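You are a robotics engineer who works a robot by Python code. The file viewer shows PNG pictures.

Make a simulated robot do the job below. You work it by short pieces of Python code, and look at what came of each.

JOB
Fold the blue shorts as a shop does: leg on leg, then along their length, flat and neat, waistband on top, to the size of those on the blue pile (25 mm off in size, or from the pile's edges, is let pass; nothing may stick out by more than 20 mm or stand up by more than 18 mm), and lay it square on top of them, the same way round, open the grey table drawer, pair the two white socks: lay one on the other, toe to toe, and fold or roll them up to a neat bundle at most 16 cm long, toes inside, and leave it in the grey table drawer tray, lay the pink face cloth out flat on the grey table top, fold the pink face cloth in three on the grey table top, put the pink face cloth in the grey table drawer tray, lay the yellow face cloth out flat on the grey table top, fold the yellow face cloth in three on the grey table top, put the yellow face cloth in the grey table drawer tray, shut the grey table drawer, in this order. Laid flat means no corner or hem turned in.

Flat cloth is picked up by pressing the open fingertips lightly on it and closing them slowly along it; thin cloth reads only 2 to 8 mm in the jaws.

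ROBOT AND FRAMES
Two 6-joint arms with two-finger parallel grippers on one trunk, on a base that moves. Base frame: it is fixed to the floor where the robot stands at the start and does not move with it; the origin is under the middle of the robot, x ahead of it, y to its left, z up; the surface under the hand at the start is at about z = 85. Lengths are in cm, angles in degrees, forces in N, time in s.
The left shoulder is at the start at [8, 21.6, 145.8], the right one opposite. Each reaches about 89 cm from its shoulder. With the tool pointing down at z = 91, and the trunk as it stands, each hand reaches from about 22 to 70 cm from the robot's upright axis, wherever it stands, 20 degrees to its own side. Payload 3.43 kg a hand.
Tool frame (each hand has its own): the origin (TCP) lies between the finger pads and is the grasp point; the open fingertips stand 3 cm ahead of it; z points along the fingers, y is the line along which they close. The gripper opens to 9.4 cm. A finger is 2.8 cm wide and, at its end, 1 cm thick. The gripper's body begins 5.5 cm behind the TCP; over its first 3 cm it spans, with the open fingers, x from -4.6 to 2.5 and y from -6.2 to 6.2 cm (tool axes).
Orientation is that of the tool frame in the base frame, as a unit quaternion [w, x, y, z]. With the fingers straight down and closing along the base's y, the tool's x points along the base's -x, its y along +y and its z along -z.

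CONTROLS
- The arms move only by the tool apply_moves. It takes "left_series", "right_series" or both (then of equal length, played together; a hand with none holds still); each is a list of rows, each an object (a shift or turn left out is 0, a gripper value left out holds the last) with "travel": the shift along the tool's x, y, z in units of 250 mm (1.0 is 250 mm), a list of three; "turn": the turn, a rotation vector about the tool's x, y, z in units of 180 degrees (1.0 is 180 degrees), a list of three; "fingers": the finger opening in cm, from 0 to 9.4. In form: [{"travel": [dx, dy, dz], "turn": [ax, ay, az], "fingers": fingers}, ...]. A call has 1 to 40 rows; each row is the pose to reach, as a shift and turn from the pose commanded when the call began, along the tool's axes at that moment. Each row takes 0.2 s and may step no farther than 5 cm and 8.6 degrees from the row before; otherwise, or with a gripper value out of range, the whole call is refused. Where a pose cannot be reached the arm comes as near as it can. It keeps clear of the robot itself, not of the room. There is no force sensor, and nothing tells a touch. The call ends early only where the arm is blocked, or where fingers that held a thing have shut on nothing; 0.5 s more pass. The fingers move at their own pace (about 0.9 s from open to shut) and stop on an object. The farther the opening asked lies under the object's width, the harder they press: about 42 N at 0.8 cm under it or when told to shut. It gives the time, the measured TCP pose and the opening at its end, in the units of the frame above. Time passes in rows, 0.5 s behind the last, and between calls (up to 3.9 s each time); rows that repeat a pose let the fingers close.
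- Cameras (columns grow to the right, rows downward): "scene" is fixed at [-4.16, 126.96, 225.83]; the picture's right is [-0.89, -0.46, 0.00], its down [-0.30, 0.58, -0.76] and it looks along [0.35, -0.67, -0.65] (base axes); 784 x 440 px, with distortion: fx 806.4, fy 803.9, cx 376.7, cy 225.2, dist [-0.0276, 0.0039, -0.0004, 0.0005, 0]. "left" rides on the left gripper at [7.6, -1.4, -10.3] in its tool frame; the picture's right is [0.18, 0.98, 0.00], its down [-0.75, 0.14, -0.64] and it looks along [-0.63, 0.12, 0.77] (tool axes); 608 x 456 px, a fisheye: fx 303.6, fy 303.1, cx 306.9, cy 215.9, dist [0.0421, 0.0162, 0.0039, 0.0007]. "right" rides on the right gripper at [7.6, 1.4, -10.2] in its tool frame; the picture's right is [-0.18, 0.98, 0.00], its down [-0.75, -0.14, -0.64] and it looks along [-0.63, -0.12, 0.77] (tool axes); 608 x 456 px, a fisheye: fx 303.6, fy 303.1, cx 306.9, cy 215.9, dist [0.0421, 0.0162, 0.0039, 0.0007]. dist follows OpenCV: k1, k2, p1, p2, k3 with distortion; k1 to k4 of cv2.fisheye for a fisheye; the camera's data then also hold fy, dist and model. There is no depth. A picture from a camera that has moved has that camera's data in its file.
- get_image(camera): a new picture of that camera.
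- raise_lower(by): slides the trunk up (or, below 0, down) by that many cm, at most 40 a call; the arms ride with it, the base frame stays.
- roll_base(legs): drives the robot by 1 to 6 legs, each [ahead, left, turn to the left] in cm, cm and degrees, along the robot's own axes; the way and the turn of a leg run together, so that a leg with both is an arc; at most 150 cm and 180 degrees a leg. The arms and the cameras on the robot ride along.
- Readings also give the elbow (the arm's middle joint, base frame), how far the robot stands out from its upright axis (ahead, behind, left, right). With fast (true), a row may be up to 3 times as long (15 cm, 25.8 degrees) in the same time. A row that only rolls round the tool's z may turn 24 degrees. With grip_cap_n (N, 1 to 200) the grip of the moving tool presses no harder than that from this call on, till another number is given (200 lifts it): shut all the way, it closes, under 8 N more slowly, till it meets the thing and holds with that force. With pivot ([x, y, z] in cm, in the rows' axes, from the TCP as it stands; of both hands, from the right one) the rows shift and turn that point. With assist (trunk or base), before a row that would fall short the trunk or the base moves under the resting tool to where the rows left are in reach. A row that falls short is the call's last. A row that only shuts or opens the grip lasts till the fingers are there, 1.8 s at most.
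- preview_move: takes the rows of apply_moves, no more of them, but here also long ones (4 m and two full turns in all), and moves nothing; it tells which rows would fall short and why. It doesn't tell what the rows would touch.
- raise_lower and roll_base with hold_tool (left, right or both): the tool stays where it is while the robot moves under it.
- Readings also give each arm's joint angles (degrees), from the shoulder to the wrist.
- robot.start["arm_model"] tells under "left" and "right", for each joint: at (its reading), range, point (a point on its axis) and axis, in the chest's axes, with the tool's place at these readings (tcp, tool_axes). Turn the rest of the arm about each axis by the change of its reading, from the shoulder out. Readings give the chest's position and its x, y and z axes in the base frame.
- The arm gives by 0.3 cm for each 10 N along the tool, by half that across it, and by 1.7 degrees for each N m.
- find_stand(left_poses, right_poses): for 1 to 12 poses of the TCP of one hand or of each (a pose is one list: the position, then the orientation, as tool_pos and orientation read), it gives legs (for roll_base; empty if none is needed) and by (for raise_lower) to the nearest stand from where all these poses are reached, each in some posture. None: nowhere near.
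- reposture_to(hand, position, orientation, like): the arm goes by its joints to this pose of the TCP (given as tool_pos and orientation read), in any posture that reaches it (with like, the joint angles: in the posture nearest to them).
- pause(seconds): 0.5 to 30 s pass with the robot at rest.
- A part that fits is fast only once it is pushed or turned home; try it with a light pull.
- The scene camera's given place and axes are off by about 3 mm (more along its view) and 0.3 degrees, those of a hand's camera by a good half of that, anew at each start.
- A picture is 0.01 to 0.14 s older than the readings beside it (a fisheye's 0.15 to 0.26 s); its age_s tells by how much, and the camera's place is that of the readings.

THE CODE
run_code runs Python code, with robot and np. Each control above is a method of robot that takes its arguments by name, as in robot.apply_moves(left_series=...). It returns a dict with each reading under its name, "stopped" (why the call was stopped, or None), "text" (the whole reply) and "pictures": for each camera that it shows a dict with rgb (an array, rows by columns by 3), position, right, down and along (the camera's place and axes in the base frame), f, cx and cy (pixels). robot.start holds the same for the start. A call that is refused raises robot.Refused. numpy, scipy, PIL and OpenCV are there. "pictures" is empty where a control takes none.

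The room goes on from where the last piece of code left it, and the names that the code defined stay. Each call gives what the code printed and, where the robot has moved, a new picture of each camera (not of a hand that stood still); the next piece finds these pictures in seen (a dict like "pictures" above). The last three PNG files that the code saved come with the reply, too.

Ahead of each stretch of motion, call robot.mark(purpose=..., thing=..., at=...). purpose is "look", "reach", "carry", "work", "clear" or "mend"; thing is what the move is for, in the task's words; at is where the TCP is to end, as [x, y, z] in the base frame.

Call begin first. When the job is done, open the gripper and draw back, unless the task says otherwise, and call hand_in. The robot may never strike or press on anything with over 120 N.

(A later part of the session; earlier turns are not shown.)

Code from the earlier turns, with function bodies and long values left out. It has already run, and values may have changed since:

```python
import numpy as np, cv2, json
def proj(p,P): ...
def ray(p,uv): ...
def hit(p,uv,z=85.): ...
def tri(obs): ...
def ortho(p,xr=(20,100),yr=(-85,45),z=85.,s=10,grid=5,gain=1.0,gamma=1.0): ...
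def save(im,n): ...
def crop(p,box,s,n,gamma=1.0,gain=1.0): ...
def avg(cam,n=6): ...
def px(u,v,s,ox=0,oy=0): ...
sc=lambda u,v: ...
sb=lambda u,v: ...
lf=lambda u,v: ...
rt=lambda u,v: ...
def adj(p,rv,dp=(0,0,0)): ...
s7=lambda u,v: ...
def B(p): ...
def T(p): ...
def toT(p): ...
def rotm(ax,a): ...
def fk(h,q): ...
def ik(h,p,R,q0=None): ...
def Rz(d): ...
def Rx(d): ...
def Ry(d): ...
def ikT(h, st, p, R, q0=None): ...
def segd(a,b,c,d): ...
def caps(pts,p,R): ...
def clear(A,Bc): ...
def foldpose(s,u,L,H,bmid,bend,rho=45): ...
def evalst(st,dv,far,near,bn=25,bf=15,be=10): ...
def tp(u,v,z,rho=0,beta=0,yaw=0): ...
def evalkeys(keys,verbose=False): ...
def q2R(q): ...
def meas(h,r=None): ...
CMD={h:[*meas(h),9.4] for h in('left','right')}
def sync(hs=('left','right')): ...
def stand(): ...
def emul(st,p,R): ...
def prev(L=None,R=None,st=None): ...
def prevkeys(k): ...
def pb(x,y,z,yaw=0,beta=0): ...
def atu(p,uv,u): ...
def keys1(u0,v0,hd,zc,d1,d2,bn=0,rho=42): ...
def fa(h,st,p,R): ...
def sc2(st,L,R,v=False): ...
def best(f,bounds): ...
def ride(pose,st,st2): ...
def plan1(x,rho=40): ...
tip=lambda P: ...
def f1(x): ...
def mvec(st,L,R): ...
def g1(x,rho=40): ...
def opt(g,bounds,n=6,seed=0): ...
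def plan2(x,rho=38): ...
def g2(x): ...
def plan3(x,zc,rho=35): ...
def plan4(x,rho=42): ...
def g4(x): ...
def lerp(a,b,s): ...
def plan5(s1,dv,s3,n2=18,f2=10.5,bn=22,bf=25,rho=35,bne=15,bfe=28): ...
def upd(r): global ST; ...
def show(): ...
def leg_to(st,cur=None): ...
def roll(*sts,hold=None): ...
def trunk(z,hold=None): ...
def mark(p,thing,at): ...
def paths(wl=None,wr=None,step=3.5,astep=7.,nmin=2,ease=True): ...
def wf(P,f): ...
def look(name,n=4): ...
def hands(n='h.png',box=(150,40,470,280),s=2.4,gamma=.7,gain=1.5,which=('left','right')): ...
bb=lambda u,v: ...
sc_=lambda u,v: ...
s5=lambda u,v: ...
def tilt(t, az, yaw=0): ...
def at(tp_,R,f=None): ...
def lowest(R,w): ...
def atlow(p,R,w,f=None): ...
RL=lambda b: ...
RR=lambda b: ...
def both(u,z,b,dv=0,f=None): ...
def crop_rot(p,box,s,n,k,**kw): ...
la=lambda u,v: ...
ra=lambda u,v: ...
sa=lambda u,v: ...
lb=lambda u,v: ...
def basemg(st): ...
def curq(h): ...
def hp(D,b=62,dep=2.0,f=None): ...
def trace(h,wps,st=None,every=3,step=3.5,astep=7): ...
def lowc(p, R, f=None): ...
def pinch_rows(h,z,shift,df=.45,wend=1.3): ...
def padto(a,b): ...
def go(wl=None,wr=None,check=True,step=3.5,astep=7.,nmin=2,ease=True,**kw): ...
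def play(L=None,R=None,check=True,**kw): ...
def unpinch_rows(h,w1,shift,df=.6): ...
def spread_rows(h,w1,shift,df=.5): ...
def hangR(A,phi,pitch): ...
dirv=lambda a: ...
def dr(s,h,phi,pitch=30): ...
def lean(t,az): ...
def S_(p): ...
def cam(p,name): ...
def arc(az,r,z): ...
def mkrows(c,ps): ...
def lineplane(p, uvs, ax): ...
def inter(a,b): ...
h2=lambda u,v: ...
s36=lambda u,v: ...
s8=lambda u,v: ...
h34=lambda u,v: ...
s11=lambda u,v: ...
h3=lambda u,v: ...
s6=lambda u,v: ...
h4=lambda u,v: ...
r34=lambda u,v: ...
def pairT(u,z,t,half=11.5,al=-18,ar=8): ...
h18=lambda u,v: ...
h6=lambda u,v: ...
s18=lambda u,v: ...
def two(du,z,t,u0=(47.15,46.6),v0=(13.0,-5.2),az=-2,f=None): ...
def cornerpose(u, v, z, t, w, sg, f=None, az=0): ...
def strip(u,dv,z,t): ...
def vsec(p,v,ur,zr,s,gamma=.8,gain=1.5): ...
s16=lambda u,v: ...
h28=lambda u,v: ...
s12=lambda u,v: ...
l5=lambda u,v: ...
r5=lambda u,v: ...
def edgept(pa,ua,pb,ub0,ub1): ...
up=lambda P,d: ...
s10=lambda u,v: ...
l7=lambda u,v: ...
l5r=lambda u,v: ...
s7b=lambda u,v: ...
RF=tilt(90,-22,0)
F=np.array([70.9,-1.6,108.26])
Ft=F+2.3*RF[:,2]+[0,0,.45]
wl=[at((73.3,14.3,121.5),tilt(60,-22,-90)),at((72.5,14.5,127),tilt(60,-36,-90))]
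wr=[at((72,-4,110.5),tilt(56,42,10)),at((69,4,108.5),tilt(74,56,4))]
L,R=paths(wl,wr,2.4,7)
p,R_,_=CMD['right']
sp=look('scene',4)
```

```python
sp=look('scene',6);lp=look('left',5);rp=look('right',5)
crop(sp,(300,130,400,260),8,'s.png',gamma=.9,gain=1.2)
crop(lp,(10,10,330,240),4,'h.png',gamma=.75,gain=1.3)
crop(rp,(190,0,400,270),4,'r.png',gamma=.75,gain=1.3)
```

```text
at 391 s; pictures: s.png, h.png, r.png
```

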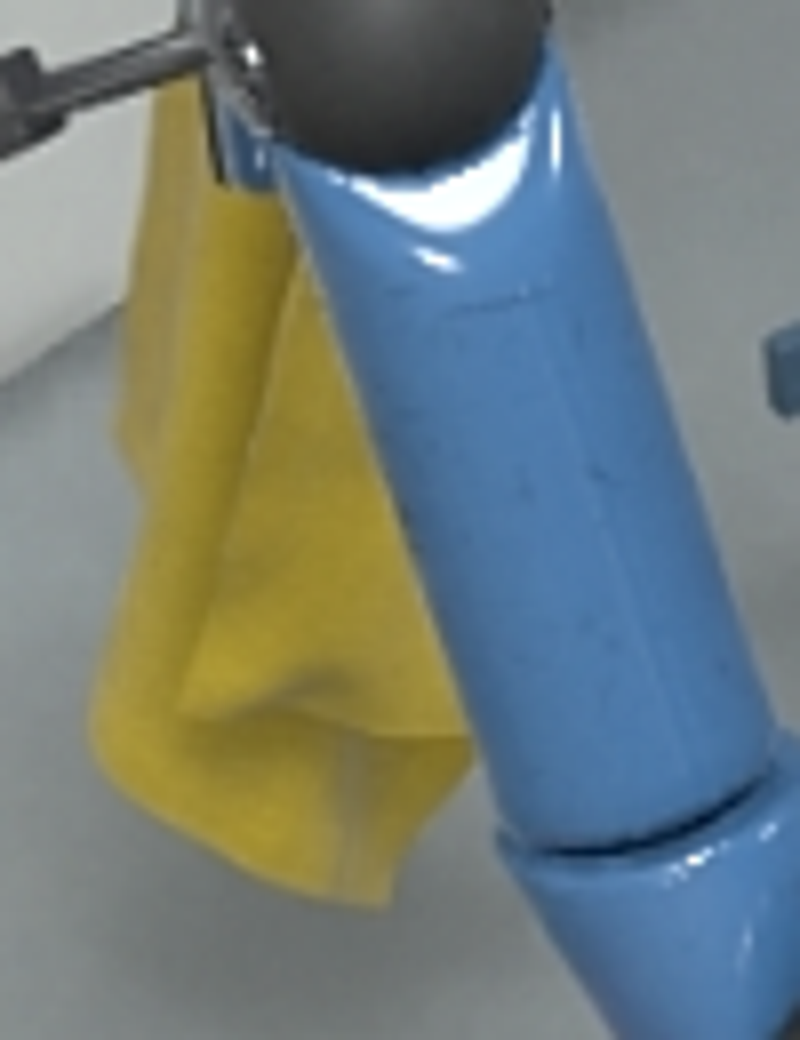

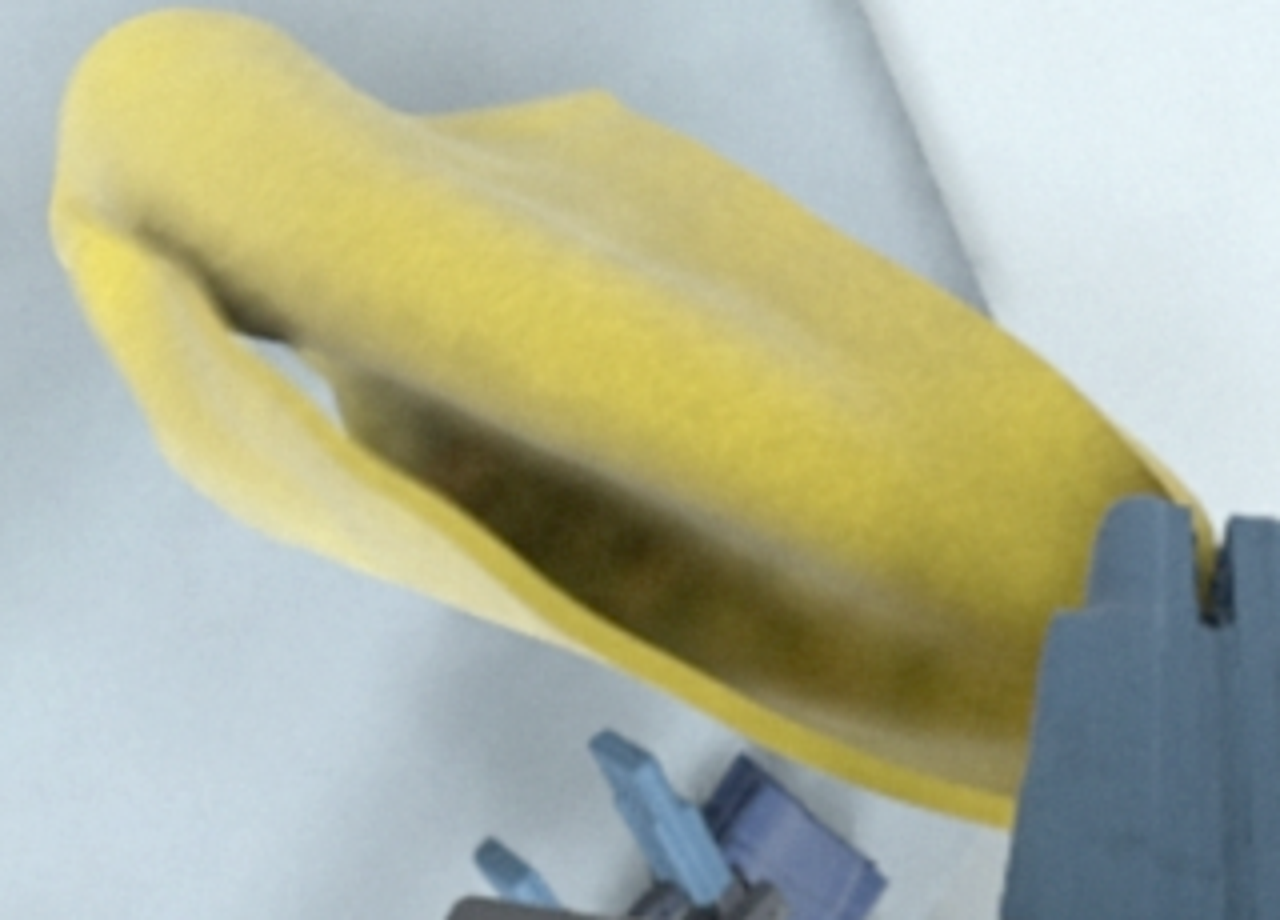

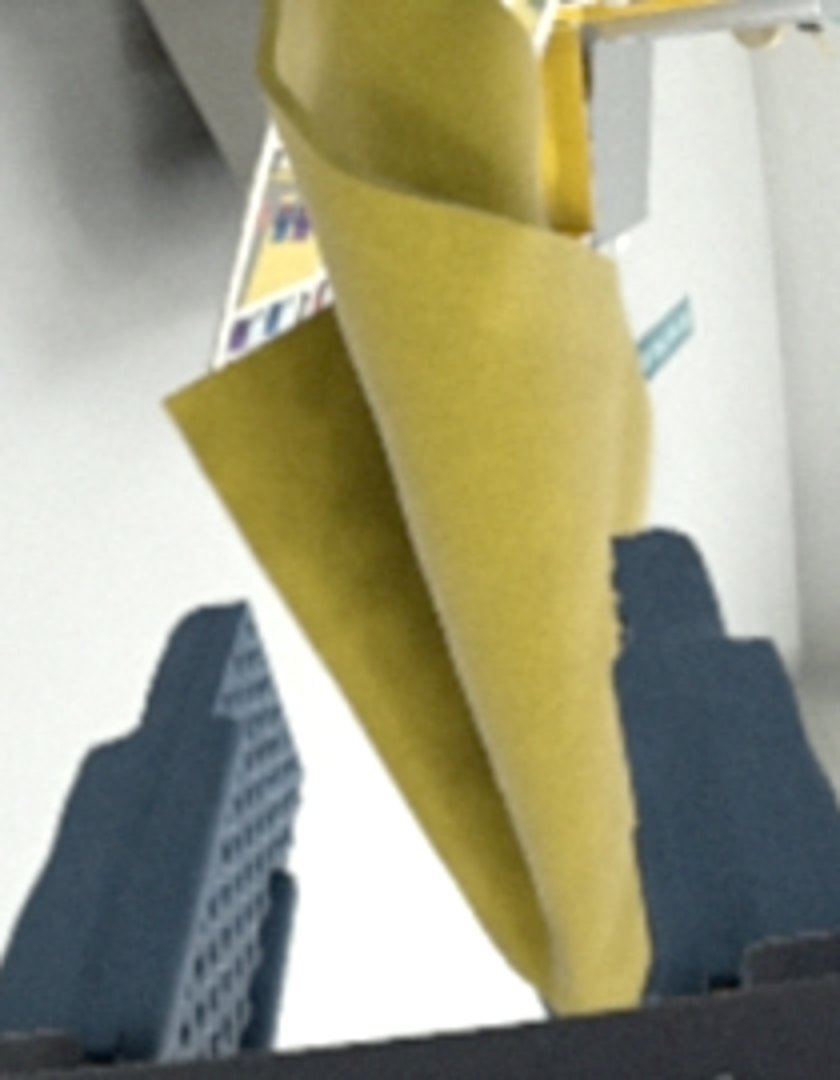

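```python
s8b=lambda u,v:px(u,v,8,300,130);l4=lambda u,v:px(u,v,4,10,10);r4=lambda u,v:px(u,v,4,190,0)
print('E',tri([(sp,s8b(180,713)),(rp,r4(612,258))]),tri([(sp,s8b(180,713)),(lp,l4(58,215))]))
print('H',tri([(sp,s8b(112,440)),(rp,r4(163,402)),(lp,l4(600,90))]))
print('E hem low',edgept(sp,s8b(285,708),rp,r4(612,258),r4(330,170)),edgept(sp,s8b(400,738),rp,r4(612,258),r4(270,90)))
print('E hem up',edgept(sp,s8b(235,500),lp,l4(60,215),l4(350,440)),edgept(sp,s8b(290,280),lp,l4(240,335),l4(750,730)))
print('body lobe',edgept(sp,s8b(92,740),lp,l4(60,120),l4(280,25)))
print('G',[hit(sp,s8b(390,908),z).round(1) for z in(90,92,94)])
```

```text
E (array([ 70.07,  20.02, 103.82]), [array([1.5, 4.9]), array([-5.5,  8.3])]) (array([ 69.36,  20.73, 106.27]), [array([ 1.3, -0.4]), array([-0.9, -4.4])])
H (array([ 80.65,  12.04, 104.43]), [array([-0.5,  3.2]), array([-1. ,  4.4]), array([2.5, 1.4])])
E hem low (array([73.16, 12.63, 99.05]), np.float64(0.1), np.float64(0.9)) (array([ 67.4 ,  13.94, 101.95]), np.float64(1.84), np.float64(0.0))
E hem up (array([ 68.85,  19.01, 113.19]), np.float64(0.24), np.float64(0.6000000000000001)) (array([ 68.73,  16.47, 119.51]), np.float64(0.14), np.float64(0.6000000000000001))
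body lobe (array([76.32, 17.84, 99.49]), np.float64(0.2), np.float64(0.9500000000000001))
G [array([71.4, 10. , 90. ]), array([69.9, 11.7, 92. ]), array([68.4, 13.4, 94. ])]
at 391 s; pictures: none, as the robot has not moved
```

```python
res=[]
for tz in(130,136,142):
  st=stand()[:3]+(tz,)
  for u_ in(70,75,80):
    for v_ in(-4,2,8,14):
      for t_ in(40,50,60):
        for az in(0,15,30,45,60):
          yaw=-90+max(0,100-(az+36))
          Lp=at((u_,v_,125),tilt(t_,az,yaw))
          Ep=np.array([u_,v_,125])+Rz(100)@np.array([-3,5.5,-22.5])
          ms=[]
          for d in(2.3,-8):
            Rr=tilt(88,22,0);Rp_=at(Ep+d*Rr[:,2]+[0,0,.8],Rr)
            a,pa=fa('left',st,*Lp[:2]);b,pb=fa('right',st,*Rp_[:2])
            ms.append(min(min(a.values()),min(b.values()),2*clear(caps(pa,*Lp[:2]),caps(pb,*Rp_[:2]))))
          res.append((round(min(ms),1),tz,u_,v_,t_,az,yaw))
for tz in(130,136,142):
  for az in(0,15,30,45,60):
    print(sorted([x for x in res if x[1]==tz and x[5]==az],reverse=True)[:2])
```

```text
[(np.float64(26.6), 130, 80, 2, 60, 0, -26), (np.float64(23.9), 130, 80, 8, 60, 0, -26)]
[(np.float64(20.8), 130, 75, 2, 60, 15, -41), (np.float64(20.5), 130, 80, 2, 60, 15, -41)]
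[(np.float64(18.0), 130, 80, 8, 60, 30, -56), (np.float64(17.9), 130, 75, 2, 60, 30, -56)]
[(np.float64(13.8), 130, 80, 14, 60, 45, -71), (np.float64(12.8), 130, 75, 8, 60, 45, -71)]
[(np.float64(7.8), 130, 75, 14, 60, 60, -86), (np.float64(6.3), 130, 75, 8, 60, 60, -86)]
[(np.float64(26.1), 136, 75, 2, 60, 0, -26), (np.float64(24.9), 136, 80, 2, 60, 0, -26)]
[(np.float64(22.7), 136, 80, 8, 60, 15, -41), (np.float64(21.7), 136, 80, 8, 50, 15, -41)]
[(np.float64(18.7), 136, 80, 8, 60, 30, -56), (np.float64(18.5), 136, 75, 2, 60, 30, -56)]
[(np.float64(15.3), 136, 75, 8, 60, 45, -71), (np.float64(14.6), 136, 80, 14, 60, 45, -71)]
[(np.float64(9.9), 136, 75, 14, 60, 60, -86), (np.float64(6.9), 136, 75, 8, 60, 60, -86)]
[(np.float64(27.4), 142, 70, 8, 60, 0, -26), (np.float64(25.1), 142, 75, 2, 60, 0, -26)]
[(np.float64(23.3), 142, 70, 8, 60, 15, -41), (np.float64(22.8), 142, 75, 8, 60, 15, -41)]
[(np.float64(22.8), 142, 75, 8, 60, 30, -56), (np.float64(19.5), 142, 70, 8, 60, 30, -56)]
[(np.float64(18.2), 142, 75, 14, 60, 45, -71), (np.float64(17.1), 142, 75, 8, 60, 45, -71)]
[(np.float64(12.6), 142, 75, 14, 60, 60, -86), (np.float64(8.0), 142, 75, 14, 50, 60, -86)]
at 391 s; pictures: none, as the robot has not moved
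```

```python
wl=[at((75,11,126.5),tilt(60,0,-78)),at((77,7,126),tilt(60,35,-64))]
wr=[at((62.5,-3.5,104.2),tilt(87,46,0)),at((62,-1,104),tilt(88,22,0),3.8)]
L,R=paths(wl,wr,2.4,6)
print(len(L),prev(L,R),min(sc2(stand(),a[:2],b[:2]) for a,b in zip(L,R)))
mark('reach','the yellow face cloth',(59.2,-2,104))
r=play(L,R);show()
```

```text
17 every row is in reach 8.325920426201517
stand [  2.3   4.1  -0.2 130. ] t 398.7
left tip [ 76.93   6.97 126.08] cmd [ 77.   7. 126.] z [ 0.71  0.5  -0.5 ] w 0.26 q [-30.7, 63.3, 0.0, 73.8, -53.0, -97.0, -25.4]
right tip [ 61.93  -0.95 103.92] cmd [ 62.  -1. 104.] z [ 0.93  0.38 -0.03] w 3.96 q [-15.0, -3.8, 0.0, 120.8, 15.0, -29.8, -13.4]
at 399 s; pictures: scene, right, left
```

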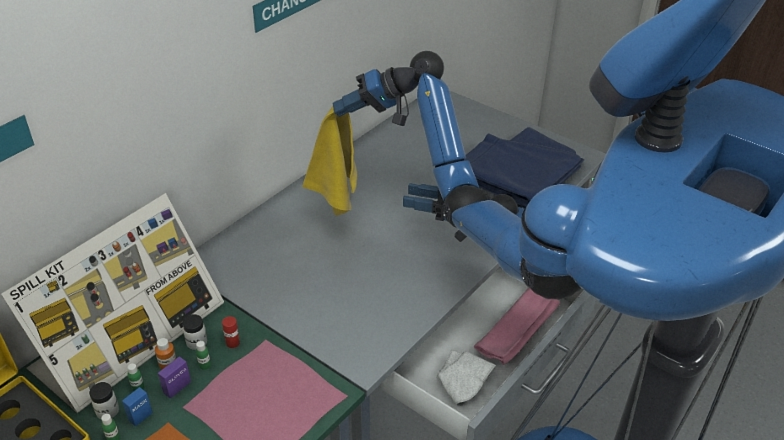

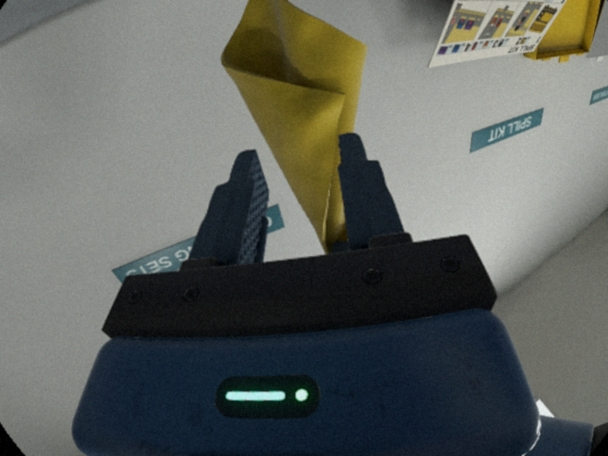

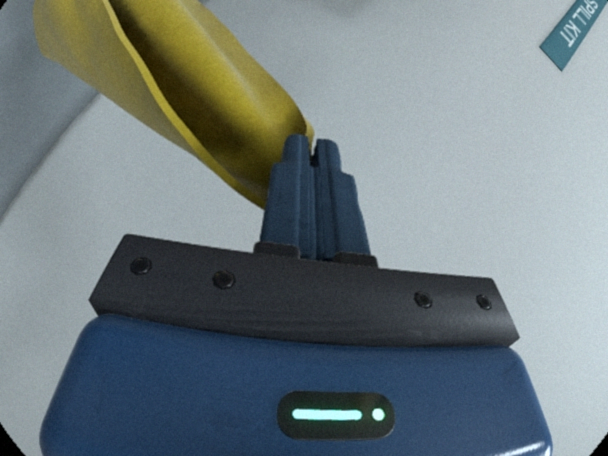

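```python
sp=look('scene',5);lp=look('left',4);rp=look('right',4)
crop(sp,(300,90,440,250),6,'s.png',gamma=.9,gain=1.2)
crop(lp,(0,0,340,260),3.6,'h.png',gamma=.75,gain=1.3)
crop(rp,(180,0,430,270),4,'r.png',gamma=.75,gain=1.3)
```

```text
at 400 s; pictures: s.png, h.png, r.png
```

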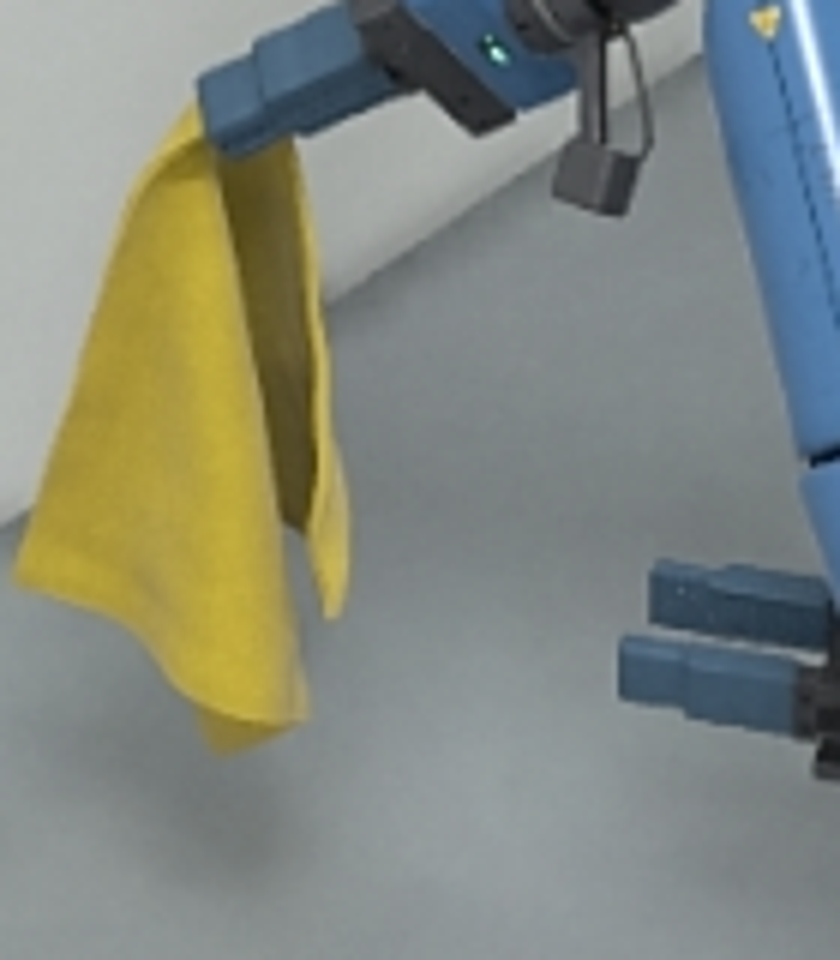

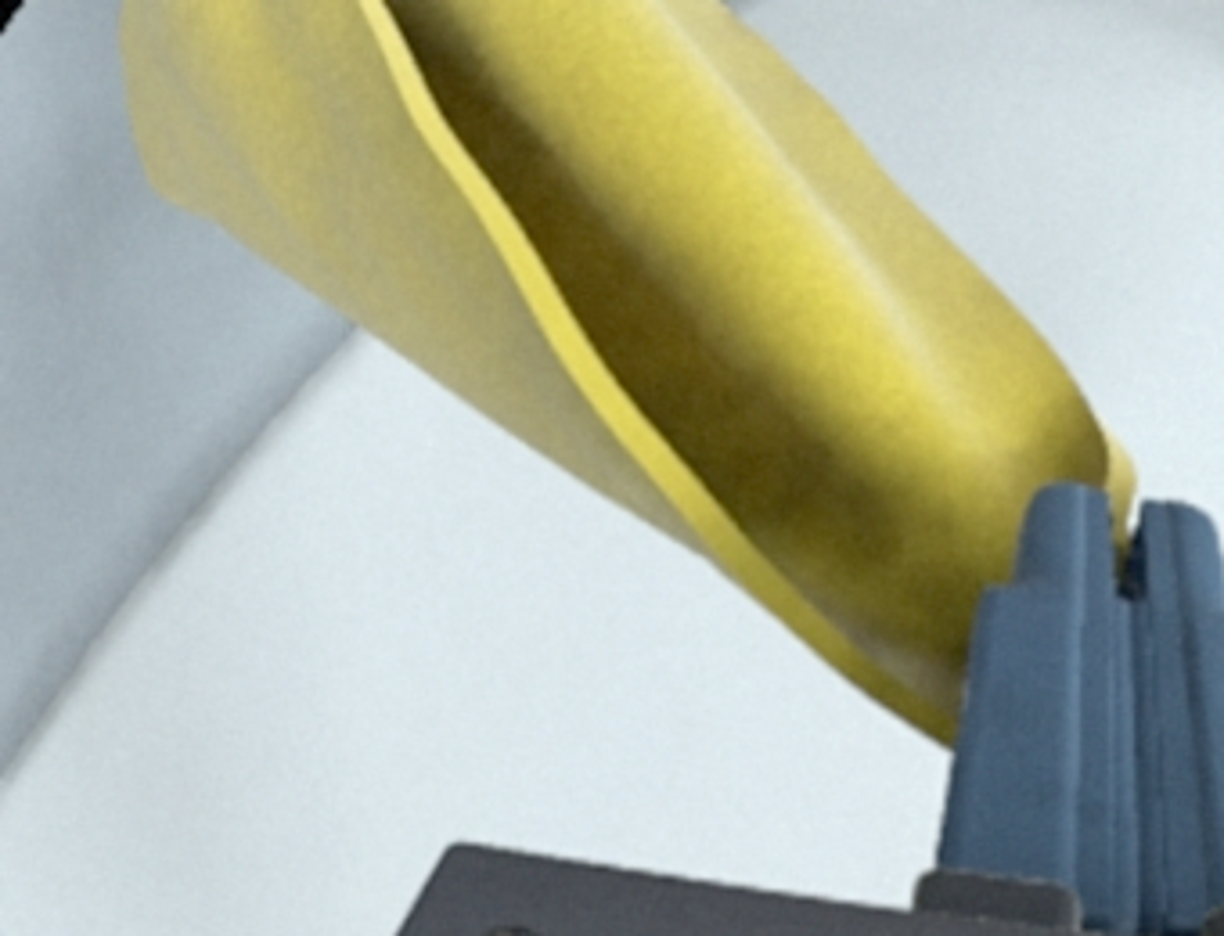

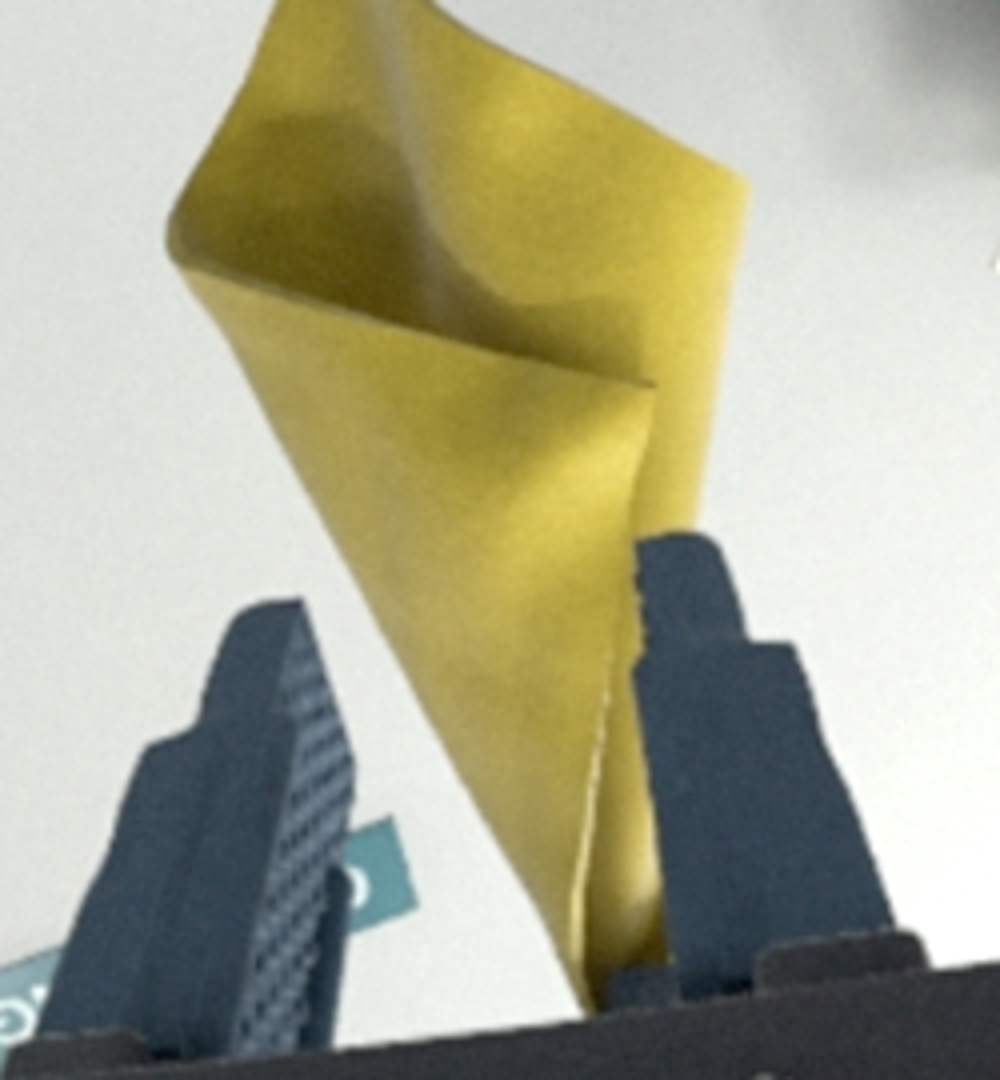

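```python
s6b=lambda u,v:px(u,v,6,300,90);r4b=lambda u,v:px(u,v,4,180,0)
Ex=tri([(sp,s6b(332,620)),(rp,r4b(655,386))]);print('E',Ex)
print('lobe r',edgept(rp,r4b(170,245),sp,s6b(285,522),s6b(350,500)))
print('lobe l',edgept(rp,r4b(748,185),sp,s6b(240,722),s6b(308,715)))
res=[]
for u_ in(72,76,80):
  for v_ in(0,4,8,12):
    for az in(45,55,65):
      for ra in(-5,5,15):
          Lp=at((u_,v_,126),tilt(60,az,-78));Ep=np.array([u_,v_,126])+Rz(az-35+14)@(Ex[0]-[77,7,126]);ms=[]
          for d in(2.3,-7):
            Rr=tilt(88,ra,0);Rp_=at(Ep+d*Rr[:,2]+[0,0,.8],Rr)
            a,pa=fa('left',stand(),*Lp[:2]);b,pb=fa('right',stand(),*Rp_[:2])
            ms.append(min(min(a.values()),min(b.values()),2*clear(caps(pa,*Lp[:2]),caps(pb,*Rp_[:2]))))
          res.append((round(float(min(ms)),1),u_,v_,az,ra))
for az in(45,55,65):
  for ra in(-5,5,15): print(sorted([x for x in res if x[3]==az and x[4]==ra],reverse=True)[:3])
```

```text
E (array([ 71.92,   6.41, 103.94]), [array([ 0.2, -0.7]), array([ 1.2, -1.8])])
lobe r (array([81.28, -1.74, 99.6 ]), np.float64(0.1), np.float64(0.1))
lobe l (array([ 71.99,   9.12, 100.28]), np.float64(0.1), np.float64(0.75))
[(8.1, 80, 8, 45, -5), (6.1, 76, 4, 45, -5), (5.7, 76, 0, 45, -5)]
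[(8.7, 76, 4, 45, 5), (8.4, 72, 0, 45, 5), (8.1, 80, 8, 45, 5)]
[(10.5, 76, 4, 45, 15), (9.7, 80, 12, 45, 15), (9.7, 72, 0, 45, 15)]
[(7.9, 76, 8, 55, -5), (5.6, 72, 4, 55, -5), (5.0, 80, 12, 55, -5)]
[(7.9, 76, 8, 55, 5), (5.6, 72, 4, 55, 5), (5.0, 80, 12, 55, 5)]
[(8.0, 76, 12, 55, 15), (7.9, 76, 8, 55, 15), (5.6, 72, 8, 55, 15)]
[(4.9, 76, 12, 65, -5), (2.6, 72, 4, 65, -5), (2.1, 72, 12, 65, -5)]
[(4.9, 76, 12, 65, 5), (2.6, 72, 4, 65, 5), (2.1, 72, 12, 65, 5)]
[(4.9, 76, 12, 65, 15), (2.6, 72, 4, 65, 15), (2.1, 72, 12, 65, 15)]
at 400 s; pictures: none, as the robot has not moved
```

```python
wl=[at((76,6.5,126),tilt(60,52,-78))]
wr=[at((63.5,3.0,104.6),tilt(89,0,0),3.4)]
L,R=paths(wl,wr,1.2,3.2)
print(len(L),prev(L,R),min(sc2(stand(),a[:2],b[:2]) for a,b in zip(L,R)))
r=play(L,R);show()
```

```text
8 every row is in reach 8.325920426201517
stand [  2.3   4.1  -0.2 130. ] t 402.1
left tip [ 75.99   6.44 126.11] cmd [ 76.    6.5 126. ] z [ 0.54  0.68 -0.5 ] w 0.26 q [-33.0, 72.3, 0.0, 53.1, -62.6, -103.2, -21.4]
right tip [ 63.46   3.01 104.52] cmd [ 63.5   3.  104.6] z [ 1.    0.   -0.02] w 3.46 q [-34.9, 4.3, 0.0, 112.1, -56.1, -43.1, 48.0]
at 402 s; pictures: scene, right, left
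```

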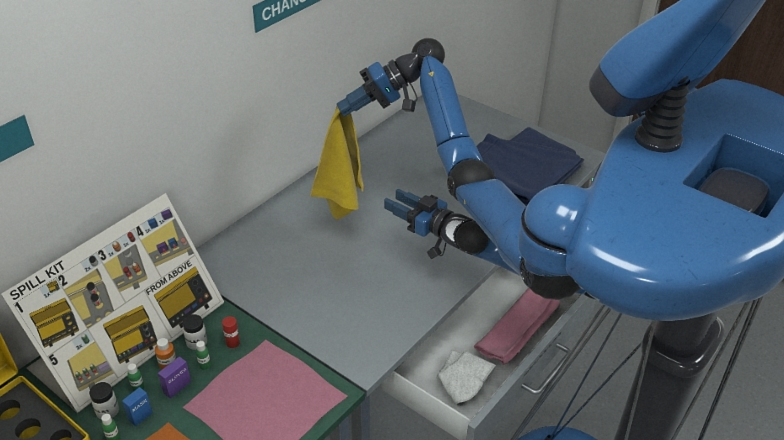

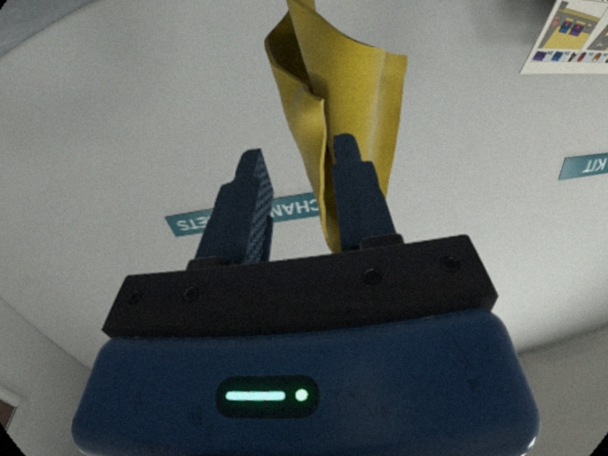

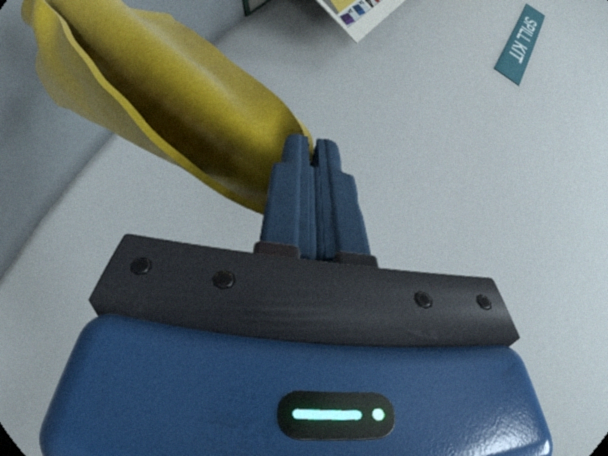

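```python
sp=look('scene',5);rp=look('right',4)
crop(sp,(300,90,440,250),6,'s.png',gamma=.9,gain=1.2)
crop(rp,(180,0,430,270),4,'r.png',gamma=.75,gain=1.3)
```

```text
at 403 s; pictures: s.png, r.png
```

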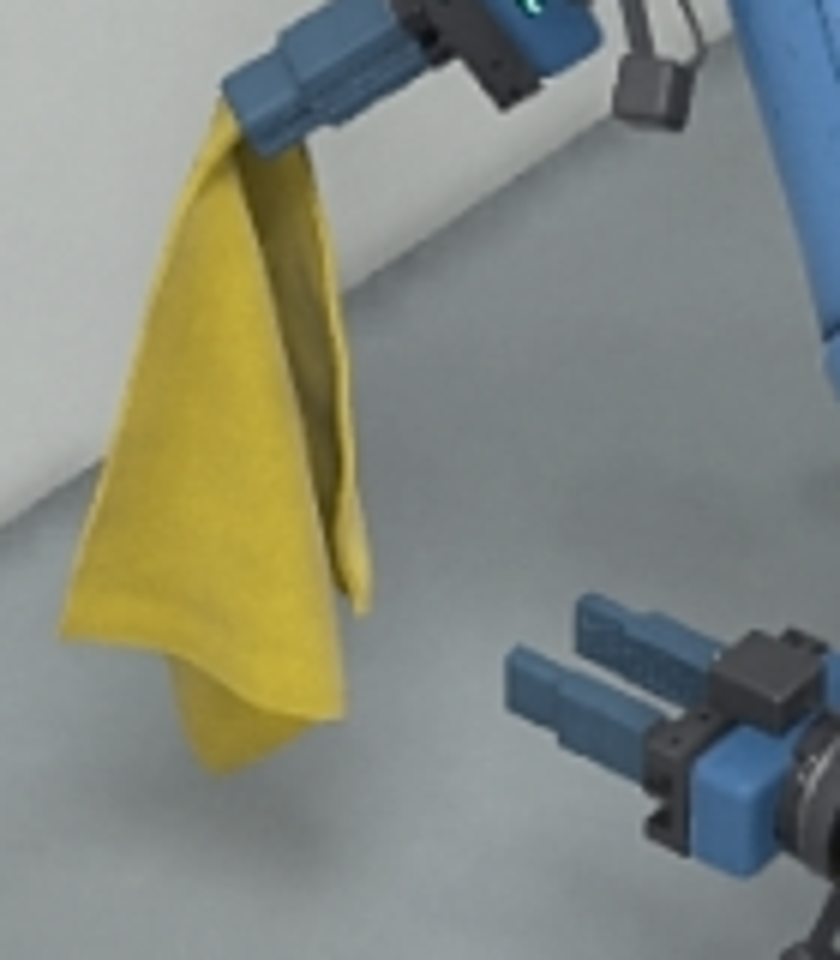

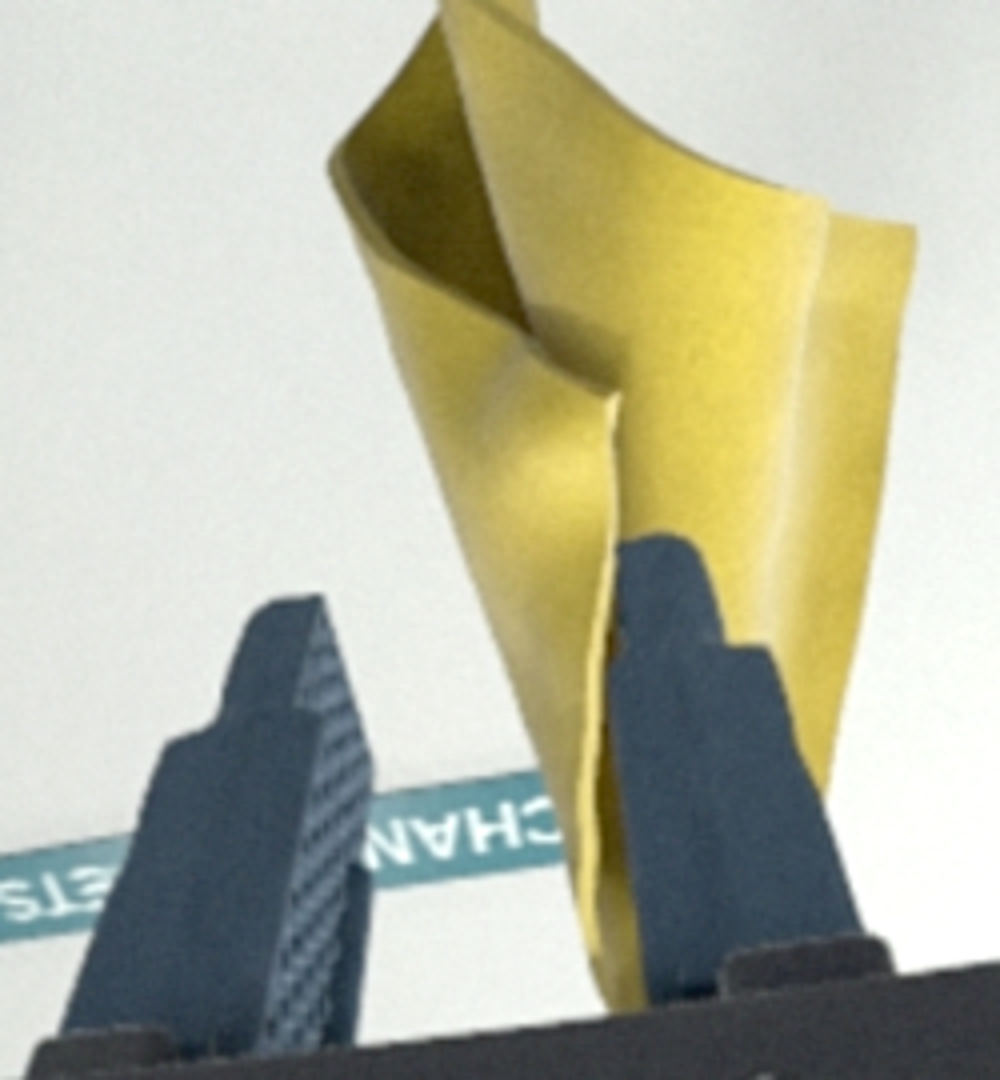

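```python
import inspect
show()
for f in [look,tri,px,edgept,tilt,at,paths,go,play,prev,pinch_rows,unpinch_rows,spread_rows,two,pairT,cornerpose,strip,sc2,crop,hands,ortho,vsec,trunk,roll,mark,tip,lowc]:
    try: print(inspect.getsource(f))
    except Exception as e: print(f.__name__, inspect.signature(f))
```

```text
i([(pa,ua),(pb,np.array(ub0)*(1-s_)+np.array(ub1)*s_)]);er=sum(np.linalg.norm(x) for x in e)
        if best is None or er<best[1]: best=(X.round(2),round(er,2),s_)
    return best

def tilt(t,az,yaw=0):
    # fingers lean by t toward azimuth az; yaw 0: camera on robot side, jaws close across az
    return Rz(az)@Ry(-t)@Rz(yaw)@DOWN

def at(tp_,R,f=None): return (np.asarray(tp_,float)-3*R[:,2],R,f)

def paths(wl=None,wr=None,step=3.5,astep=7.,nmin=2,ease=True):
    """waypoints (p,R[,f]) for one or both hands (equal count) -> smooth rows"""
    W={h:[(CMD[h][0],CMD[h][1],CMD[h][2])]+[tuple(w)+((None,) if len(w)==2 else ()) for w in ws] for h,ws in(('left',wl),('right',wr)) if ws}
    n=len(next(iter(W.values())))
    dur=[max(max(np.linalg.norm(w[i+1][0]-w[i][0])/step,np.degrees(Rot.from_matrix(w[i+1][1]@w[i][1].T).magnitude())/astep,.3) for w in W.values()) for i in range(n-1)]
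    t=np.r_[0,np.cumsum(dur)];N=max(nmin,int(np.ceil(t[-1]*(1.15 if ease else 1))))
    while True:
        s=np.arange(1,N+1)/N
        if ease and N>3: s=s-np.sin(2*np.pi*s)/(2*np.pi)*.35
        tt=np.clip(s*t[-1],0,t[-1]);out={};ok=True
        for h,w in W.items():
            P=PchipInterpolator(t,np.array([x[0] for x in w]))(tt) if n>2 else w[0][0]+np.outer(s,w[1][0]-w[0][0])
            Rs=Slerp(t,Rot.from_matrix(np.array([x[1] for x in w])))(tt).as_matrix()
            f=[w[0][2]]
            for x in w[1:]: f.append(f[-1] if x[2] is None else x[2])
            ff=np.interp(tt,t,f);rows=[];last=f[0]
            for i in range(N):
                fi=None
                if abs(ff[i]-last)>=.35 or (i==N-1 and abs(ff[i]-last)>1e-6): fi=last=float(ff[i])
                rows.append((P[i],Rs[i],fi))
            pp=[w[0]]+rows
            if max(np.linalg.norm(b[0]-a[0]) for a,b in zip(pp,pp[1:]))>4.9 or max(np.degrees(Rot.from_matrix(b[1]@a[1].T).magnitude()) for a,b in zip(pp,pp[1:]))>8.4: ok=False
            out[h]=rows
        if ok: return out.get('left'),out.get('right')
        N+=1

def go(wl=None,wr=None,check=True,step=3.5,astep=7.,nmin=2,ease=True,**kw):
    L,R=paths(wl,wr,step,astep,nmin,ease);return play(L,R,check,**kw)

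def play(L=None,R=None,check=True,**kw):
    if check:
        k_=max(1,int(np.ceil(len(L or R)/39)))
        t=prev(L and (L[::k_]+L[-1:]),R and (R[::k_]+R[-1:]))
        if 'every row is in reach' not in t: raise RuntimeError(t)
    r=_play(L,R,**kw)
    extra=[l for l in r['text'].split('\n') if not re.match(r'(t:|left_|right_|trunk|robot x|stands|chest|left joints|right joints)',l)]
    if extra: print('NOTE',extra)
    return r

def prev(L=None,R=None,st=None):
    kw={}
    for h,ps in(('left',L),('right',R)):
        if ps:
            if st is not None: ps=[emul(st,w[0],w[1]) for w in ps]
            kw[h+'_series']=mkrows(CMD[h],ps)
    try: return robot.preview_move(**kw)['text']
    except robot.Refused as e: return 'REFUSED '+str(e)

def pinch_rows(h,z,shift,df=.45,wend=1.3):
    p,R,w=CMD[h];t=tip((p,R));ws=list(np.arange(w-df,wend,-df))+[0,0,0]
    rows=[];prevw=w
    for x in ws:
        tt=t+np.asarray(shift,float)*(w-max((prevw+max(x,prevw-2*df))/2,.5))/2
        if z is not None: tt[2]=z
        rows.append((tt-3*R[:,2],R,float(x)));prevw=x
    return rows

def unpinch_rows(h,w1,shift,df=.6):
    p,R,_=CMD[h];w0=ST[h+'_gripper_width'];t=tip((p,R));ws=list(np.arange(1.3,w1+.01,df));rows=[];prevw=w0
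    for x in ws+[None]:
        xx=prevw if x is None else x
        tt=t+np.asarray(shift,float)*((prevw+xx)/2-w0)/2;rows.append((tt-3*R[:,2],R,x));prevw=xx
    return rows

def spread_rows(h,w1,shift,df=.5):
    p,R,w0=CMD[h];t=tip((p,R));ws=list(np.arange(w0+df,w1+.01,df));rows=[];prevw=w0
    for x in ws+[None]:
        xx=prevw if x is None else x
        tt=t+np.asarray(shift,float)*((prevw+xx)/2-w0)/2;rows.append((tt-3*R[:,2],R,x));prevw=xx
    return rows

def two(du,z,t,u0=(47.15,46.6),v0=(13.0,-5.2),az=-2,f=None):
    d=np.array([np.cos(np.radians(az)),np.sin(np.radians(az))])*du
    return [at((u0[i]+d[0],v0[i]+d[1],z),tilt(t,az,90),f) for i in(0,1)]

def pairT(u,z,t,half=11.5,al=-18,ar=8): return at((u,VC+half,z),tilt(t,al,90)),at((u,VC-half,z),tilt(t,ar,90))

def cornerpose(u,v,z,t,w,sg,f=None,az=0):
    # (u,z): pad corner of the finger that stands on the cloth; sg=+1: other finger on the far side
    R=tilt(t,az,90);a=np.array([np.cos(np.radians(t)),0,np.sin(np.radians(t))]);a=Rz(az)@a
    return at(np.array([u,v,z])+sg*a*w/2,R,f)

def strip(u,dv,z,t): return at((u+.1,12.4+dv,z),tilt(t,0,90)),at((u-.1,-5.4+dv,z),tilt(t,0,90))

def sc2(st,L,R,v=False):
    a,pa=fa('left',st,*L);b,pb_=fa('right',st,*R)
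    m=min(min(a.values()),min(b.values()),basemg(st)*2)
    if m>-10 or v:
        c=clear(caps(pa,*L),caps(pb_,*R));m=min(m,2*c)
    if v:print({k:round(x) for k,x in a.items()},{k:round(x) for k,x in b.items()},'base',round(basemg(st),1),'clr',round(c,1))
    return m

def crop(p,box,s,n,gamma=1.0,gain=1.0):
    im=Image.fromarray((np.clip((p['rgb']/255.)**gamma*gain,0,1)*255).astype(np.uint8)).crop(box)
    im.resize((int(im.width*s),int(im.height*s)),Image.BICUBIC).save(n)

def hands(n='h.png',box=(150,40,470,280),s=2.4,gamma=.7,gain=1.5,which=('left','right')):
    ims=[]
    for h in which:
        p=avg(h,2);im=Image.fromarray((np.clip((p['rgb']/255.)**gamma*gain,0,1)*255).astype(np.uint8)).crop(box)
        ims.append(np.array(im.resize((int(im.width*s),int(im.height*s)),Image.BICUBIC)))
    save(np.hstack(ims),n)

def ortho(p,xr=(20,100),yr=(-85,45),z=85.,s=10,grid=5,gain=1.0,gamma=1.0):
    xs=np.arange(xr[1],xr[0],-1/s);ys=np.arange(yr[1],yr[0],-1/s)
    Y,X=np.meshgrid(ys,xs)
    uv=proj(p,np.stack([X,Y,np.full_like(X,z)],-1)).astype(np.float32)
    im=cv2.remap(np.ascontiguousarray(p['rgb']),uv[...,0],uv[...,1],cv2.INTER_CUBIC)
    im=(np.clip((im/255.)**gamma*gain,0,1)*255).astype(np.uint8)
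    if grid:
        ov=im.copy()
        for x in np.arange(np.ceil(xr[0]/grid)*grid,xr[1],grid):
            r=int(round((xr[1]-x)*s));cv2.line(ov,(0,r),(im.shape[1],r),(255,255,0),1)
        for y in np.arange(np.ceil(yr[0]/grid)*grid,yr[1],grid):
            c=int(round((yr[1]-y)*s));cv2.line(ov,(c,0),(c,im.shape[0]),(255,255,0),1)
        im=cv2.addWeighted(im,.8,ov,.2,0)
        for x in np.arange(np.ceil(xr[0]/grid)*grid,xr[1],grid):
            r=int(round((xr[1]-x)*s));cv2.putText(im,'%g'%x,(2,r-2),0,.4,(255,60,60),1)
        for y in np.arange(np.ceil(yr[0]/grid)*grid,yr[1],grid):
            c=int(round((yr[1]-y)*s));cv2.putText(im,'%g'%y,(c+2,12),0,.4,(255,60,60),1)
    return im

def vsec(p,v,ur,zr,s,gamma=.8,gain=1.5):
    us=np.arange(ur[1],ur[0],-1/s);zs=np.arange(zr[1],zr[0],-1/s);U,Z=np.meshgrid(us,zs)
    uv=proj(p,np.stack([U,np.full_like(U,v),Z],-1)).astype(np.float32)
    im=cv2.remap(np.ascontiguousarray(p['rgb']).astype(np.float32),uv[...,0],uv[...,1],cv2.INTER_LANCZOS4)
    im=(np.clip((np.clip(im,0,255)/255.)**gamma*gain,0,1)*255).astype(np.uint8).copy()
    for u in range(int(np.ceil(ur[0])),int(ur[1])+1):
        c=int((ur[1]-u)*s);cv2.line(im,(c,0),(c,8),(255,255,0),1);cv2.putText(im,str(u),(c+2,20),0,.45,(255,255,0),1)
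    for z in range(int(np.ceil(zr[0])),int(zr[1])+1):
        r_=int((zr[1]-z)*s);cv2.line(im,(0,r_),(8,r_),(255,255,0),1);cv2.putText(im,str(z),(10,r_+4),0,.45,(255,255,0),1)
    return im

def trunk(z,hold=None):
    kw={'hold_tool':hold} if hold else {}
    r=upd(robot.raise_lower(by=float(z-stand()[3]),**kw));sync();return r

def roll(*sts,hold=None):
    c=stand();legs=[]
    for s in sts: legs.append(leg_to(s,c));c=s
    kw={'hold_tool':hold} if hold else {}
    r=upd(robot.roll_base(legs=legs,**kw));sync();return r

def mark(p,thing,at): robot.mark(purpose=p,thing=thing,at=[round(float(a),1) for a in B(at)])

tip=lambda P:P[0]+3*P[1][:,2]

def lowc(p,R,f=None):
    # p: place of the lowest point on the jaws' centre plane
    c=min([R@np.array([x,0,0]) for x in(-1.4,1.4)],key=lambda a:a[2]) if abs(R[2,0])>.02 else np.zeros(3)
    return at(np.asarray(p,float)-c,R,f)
at 403 s; pictures: none, as the robot has not moved
```

```python
show()
sp=avg('scene',4);rp=avg('right',3);lp=avg('left',3)
crop(sp,(300,90,460,230),6,'a.png',.8,1.2)
crop(rp,(180,0,440,220),4,'b.png',.7,1.4)
print(tri([(sp,px(362,613,6,300,90)),(rp,px(618,395,4,180,0))]))
```

```text
stand [  2.3   4.1  -0.2 130. ] t 402.1
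left tip [ 75.99   6.44 126.11] cmd [ 76.    6.5 126. ] z [ 0.54  0.68 -0.5 ] w 0.26 q [-33.0, 72.3, 0.0, 53.1, -62.6, -103.2, -21.4]
right tip [ 63.46   3.01 104.52] cmd [ 63.5   3.  104.6] z [ 1.    0.   -0.02] w 3.46 q [-34.9, 4.3, 0.0, 112.1, -56.1, -43.1, 48.0]
(array([ 70.65,  -9.02, 103.34]), [array([ 0.9, -1.2]), array([ 3.7, -4.1])])
at 403 s; pictures: a.png, b.png
```

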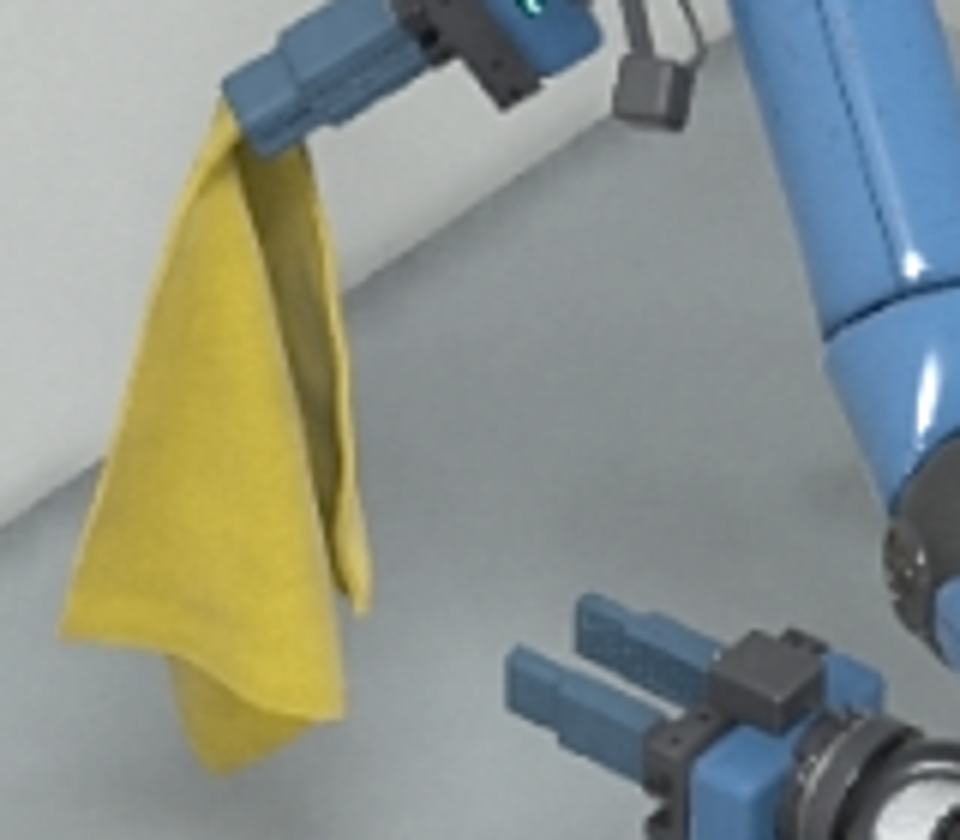

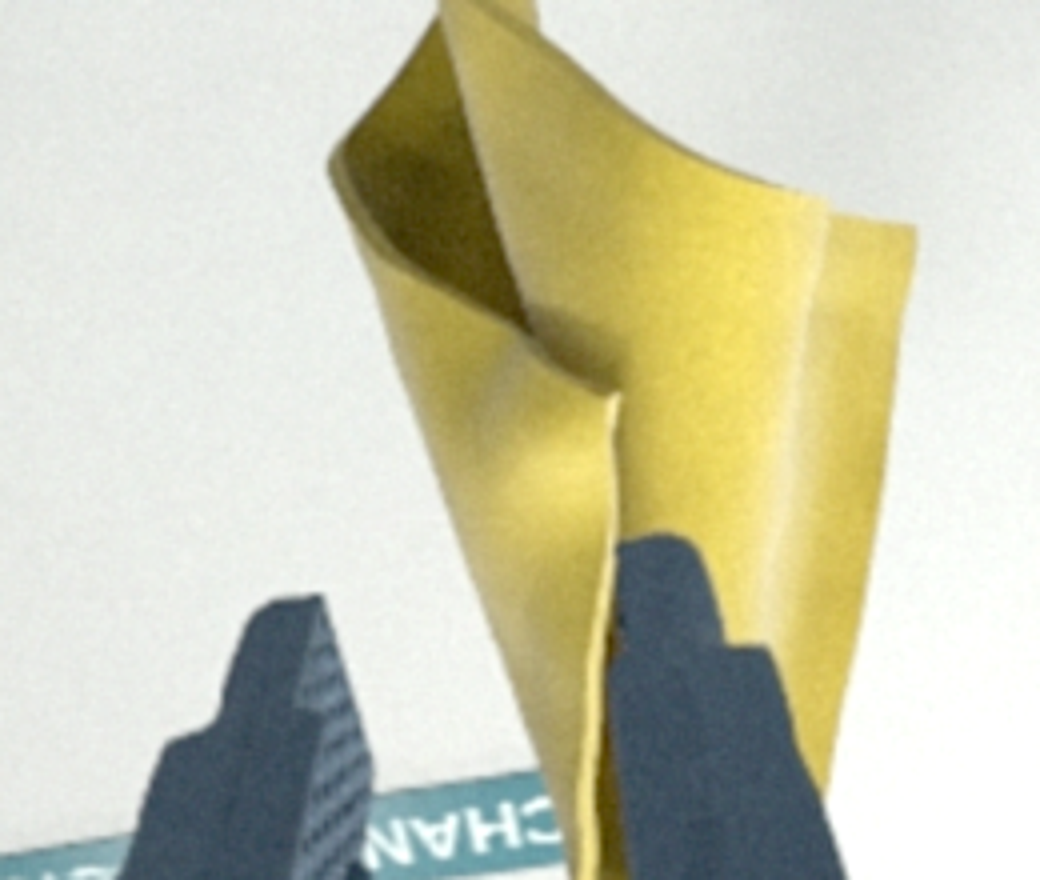

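```python
sp=look('scene',4);rp=look('right',3);lp=look('left',3)
E,e=tri([(sp,px(362,613,6,300,90)),(rp,px(618,395,4,180,0))]);print(E,e)
print('side hem',edgept(sp,px(348,450,6,300,90),rp,px(612,450,4,180,0),px(590,870,4,180,0)))
print('side hem',edgept(sp,px(357,530,6,300,90),rp,px(615,400,4,180,0),px(590,870,4,180,0)))
print('low hem',edgept(sp,px(338,585,6,300,90),rp,px(618,395,4,180,0),px(385,255,4,180,0)))
print('lobe',tri([(sp,px(343,716,6,300,90)),(rp,px(828,200,4,180,0))]))
print('other corner',tri([(sp,px(62,636,6,300,90)),(rp,px(917,227,4,180,0))]))
crop(lp,(0,0,608,456),1.8,'a.png',.7,1.4)
crop(rp,(0,0,608,456),1.8,'b.png',.7,1.2)
```

```text
[ 71.4    5.15 103.66] [array([ 0.2, -0.3]), array([ 0.8, -0.9])]
side hem (array([ 73.15,   3.9 , 110.32]), np.float64(0.0), np.float64(0.525))
side hem (array([ 72.3 ,   4.45, 106.96]), np.float64(0.72), np.float64(0.30000000000000004))
low hem (array([ 73.25,   4.55, 103.76]), np.float64(0.14), np.float64(0.15000000000000002))
lobe (array([ 69.86,   8.55, 100.69]), [array([-0.6,  1.2]), array([-3.3,  3.8])])
other corner (array([ 80.46,  13.43, 103.09]), [array([ 0.2, -0.6]), array([ 1. , -1.1])])
at 403 s; pictures: a.png, b.png
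```

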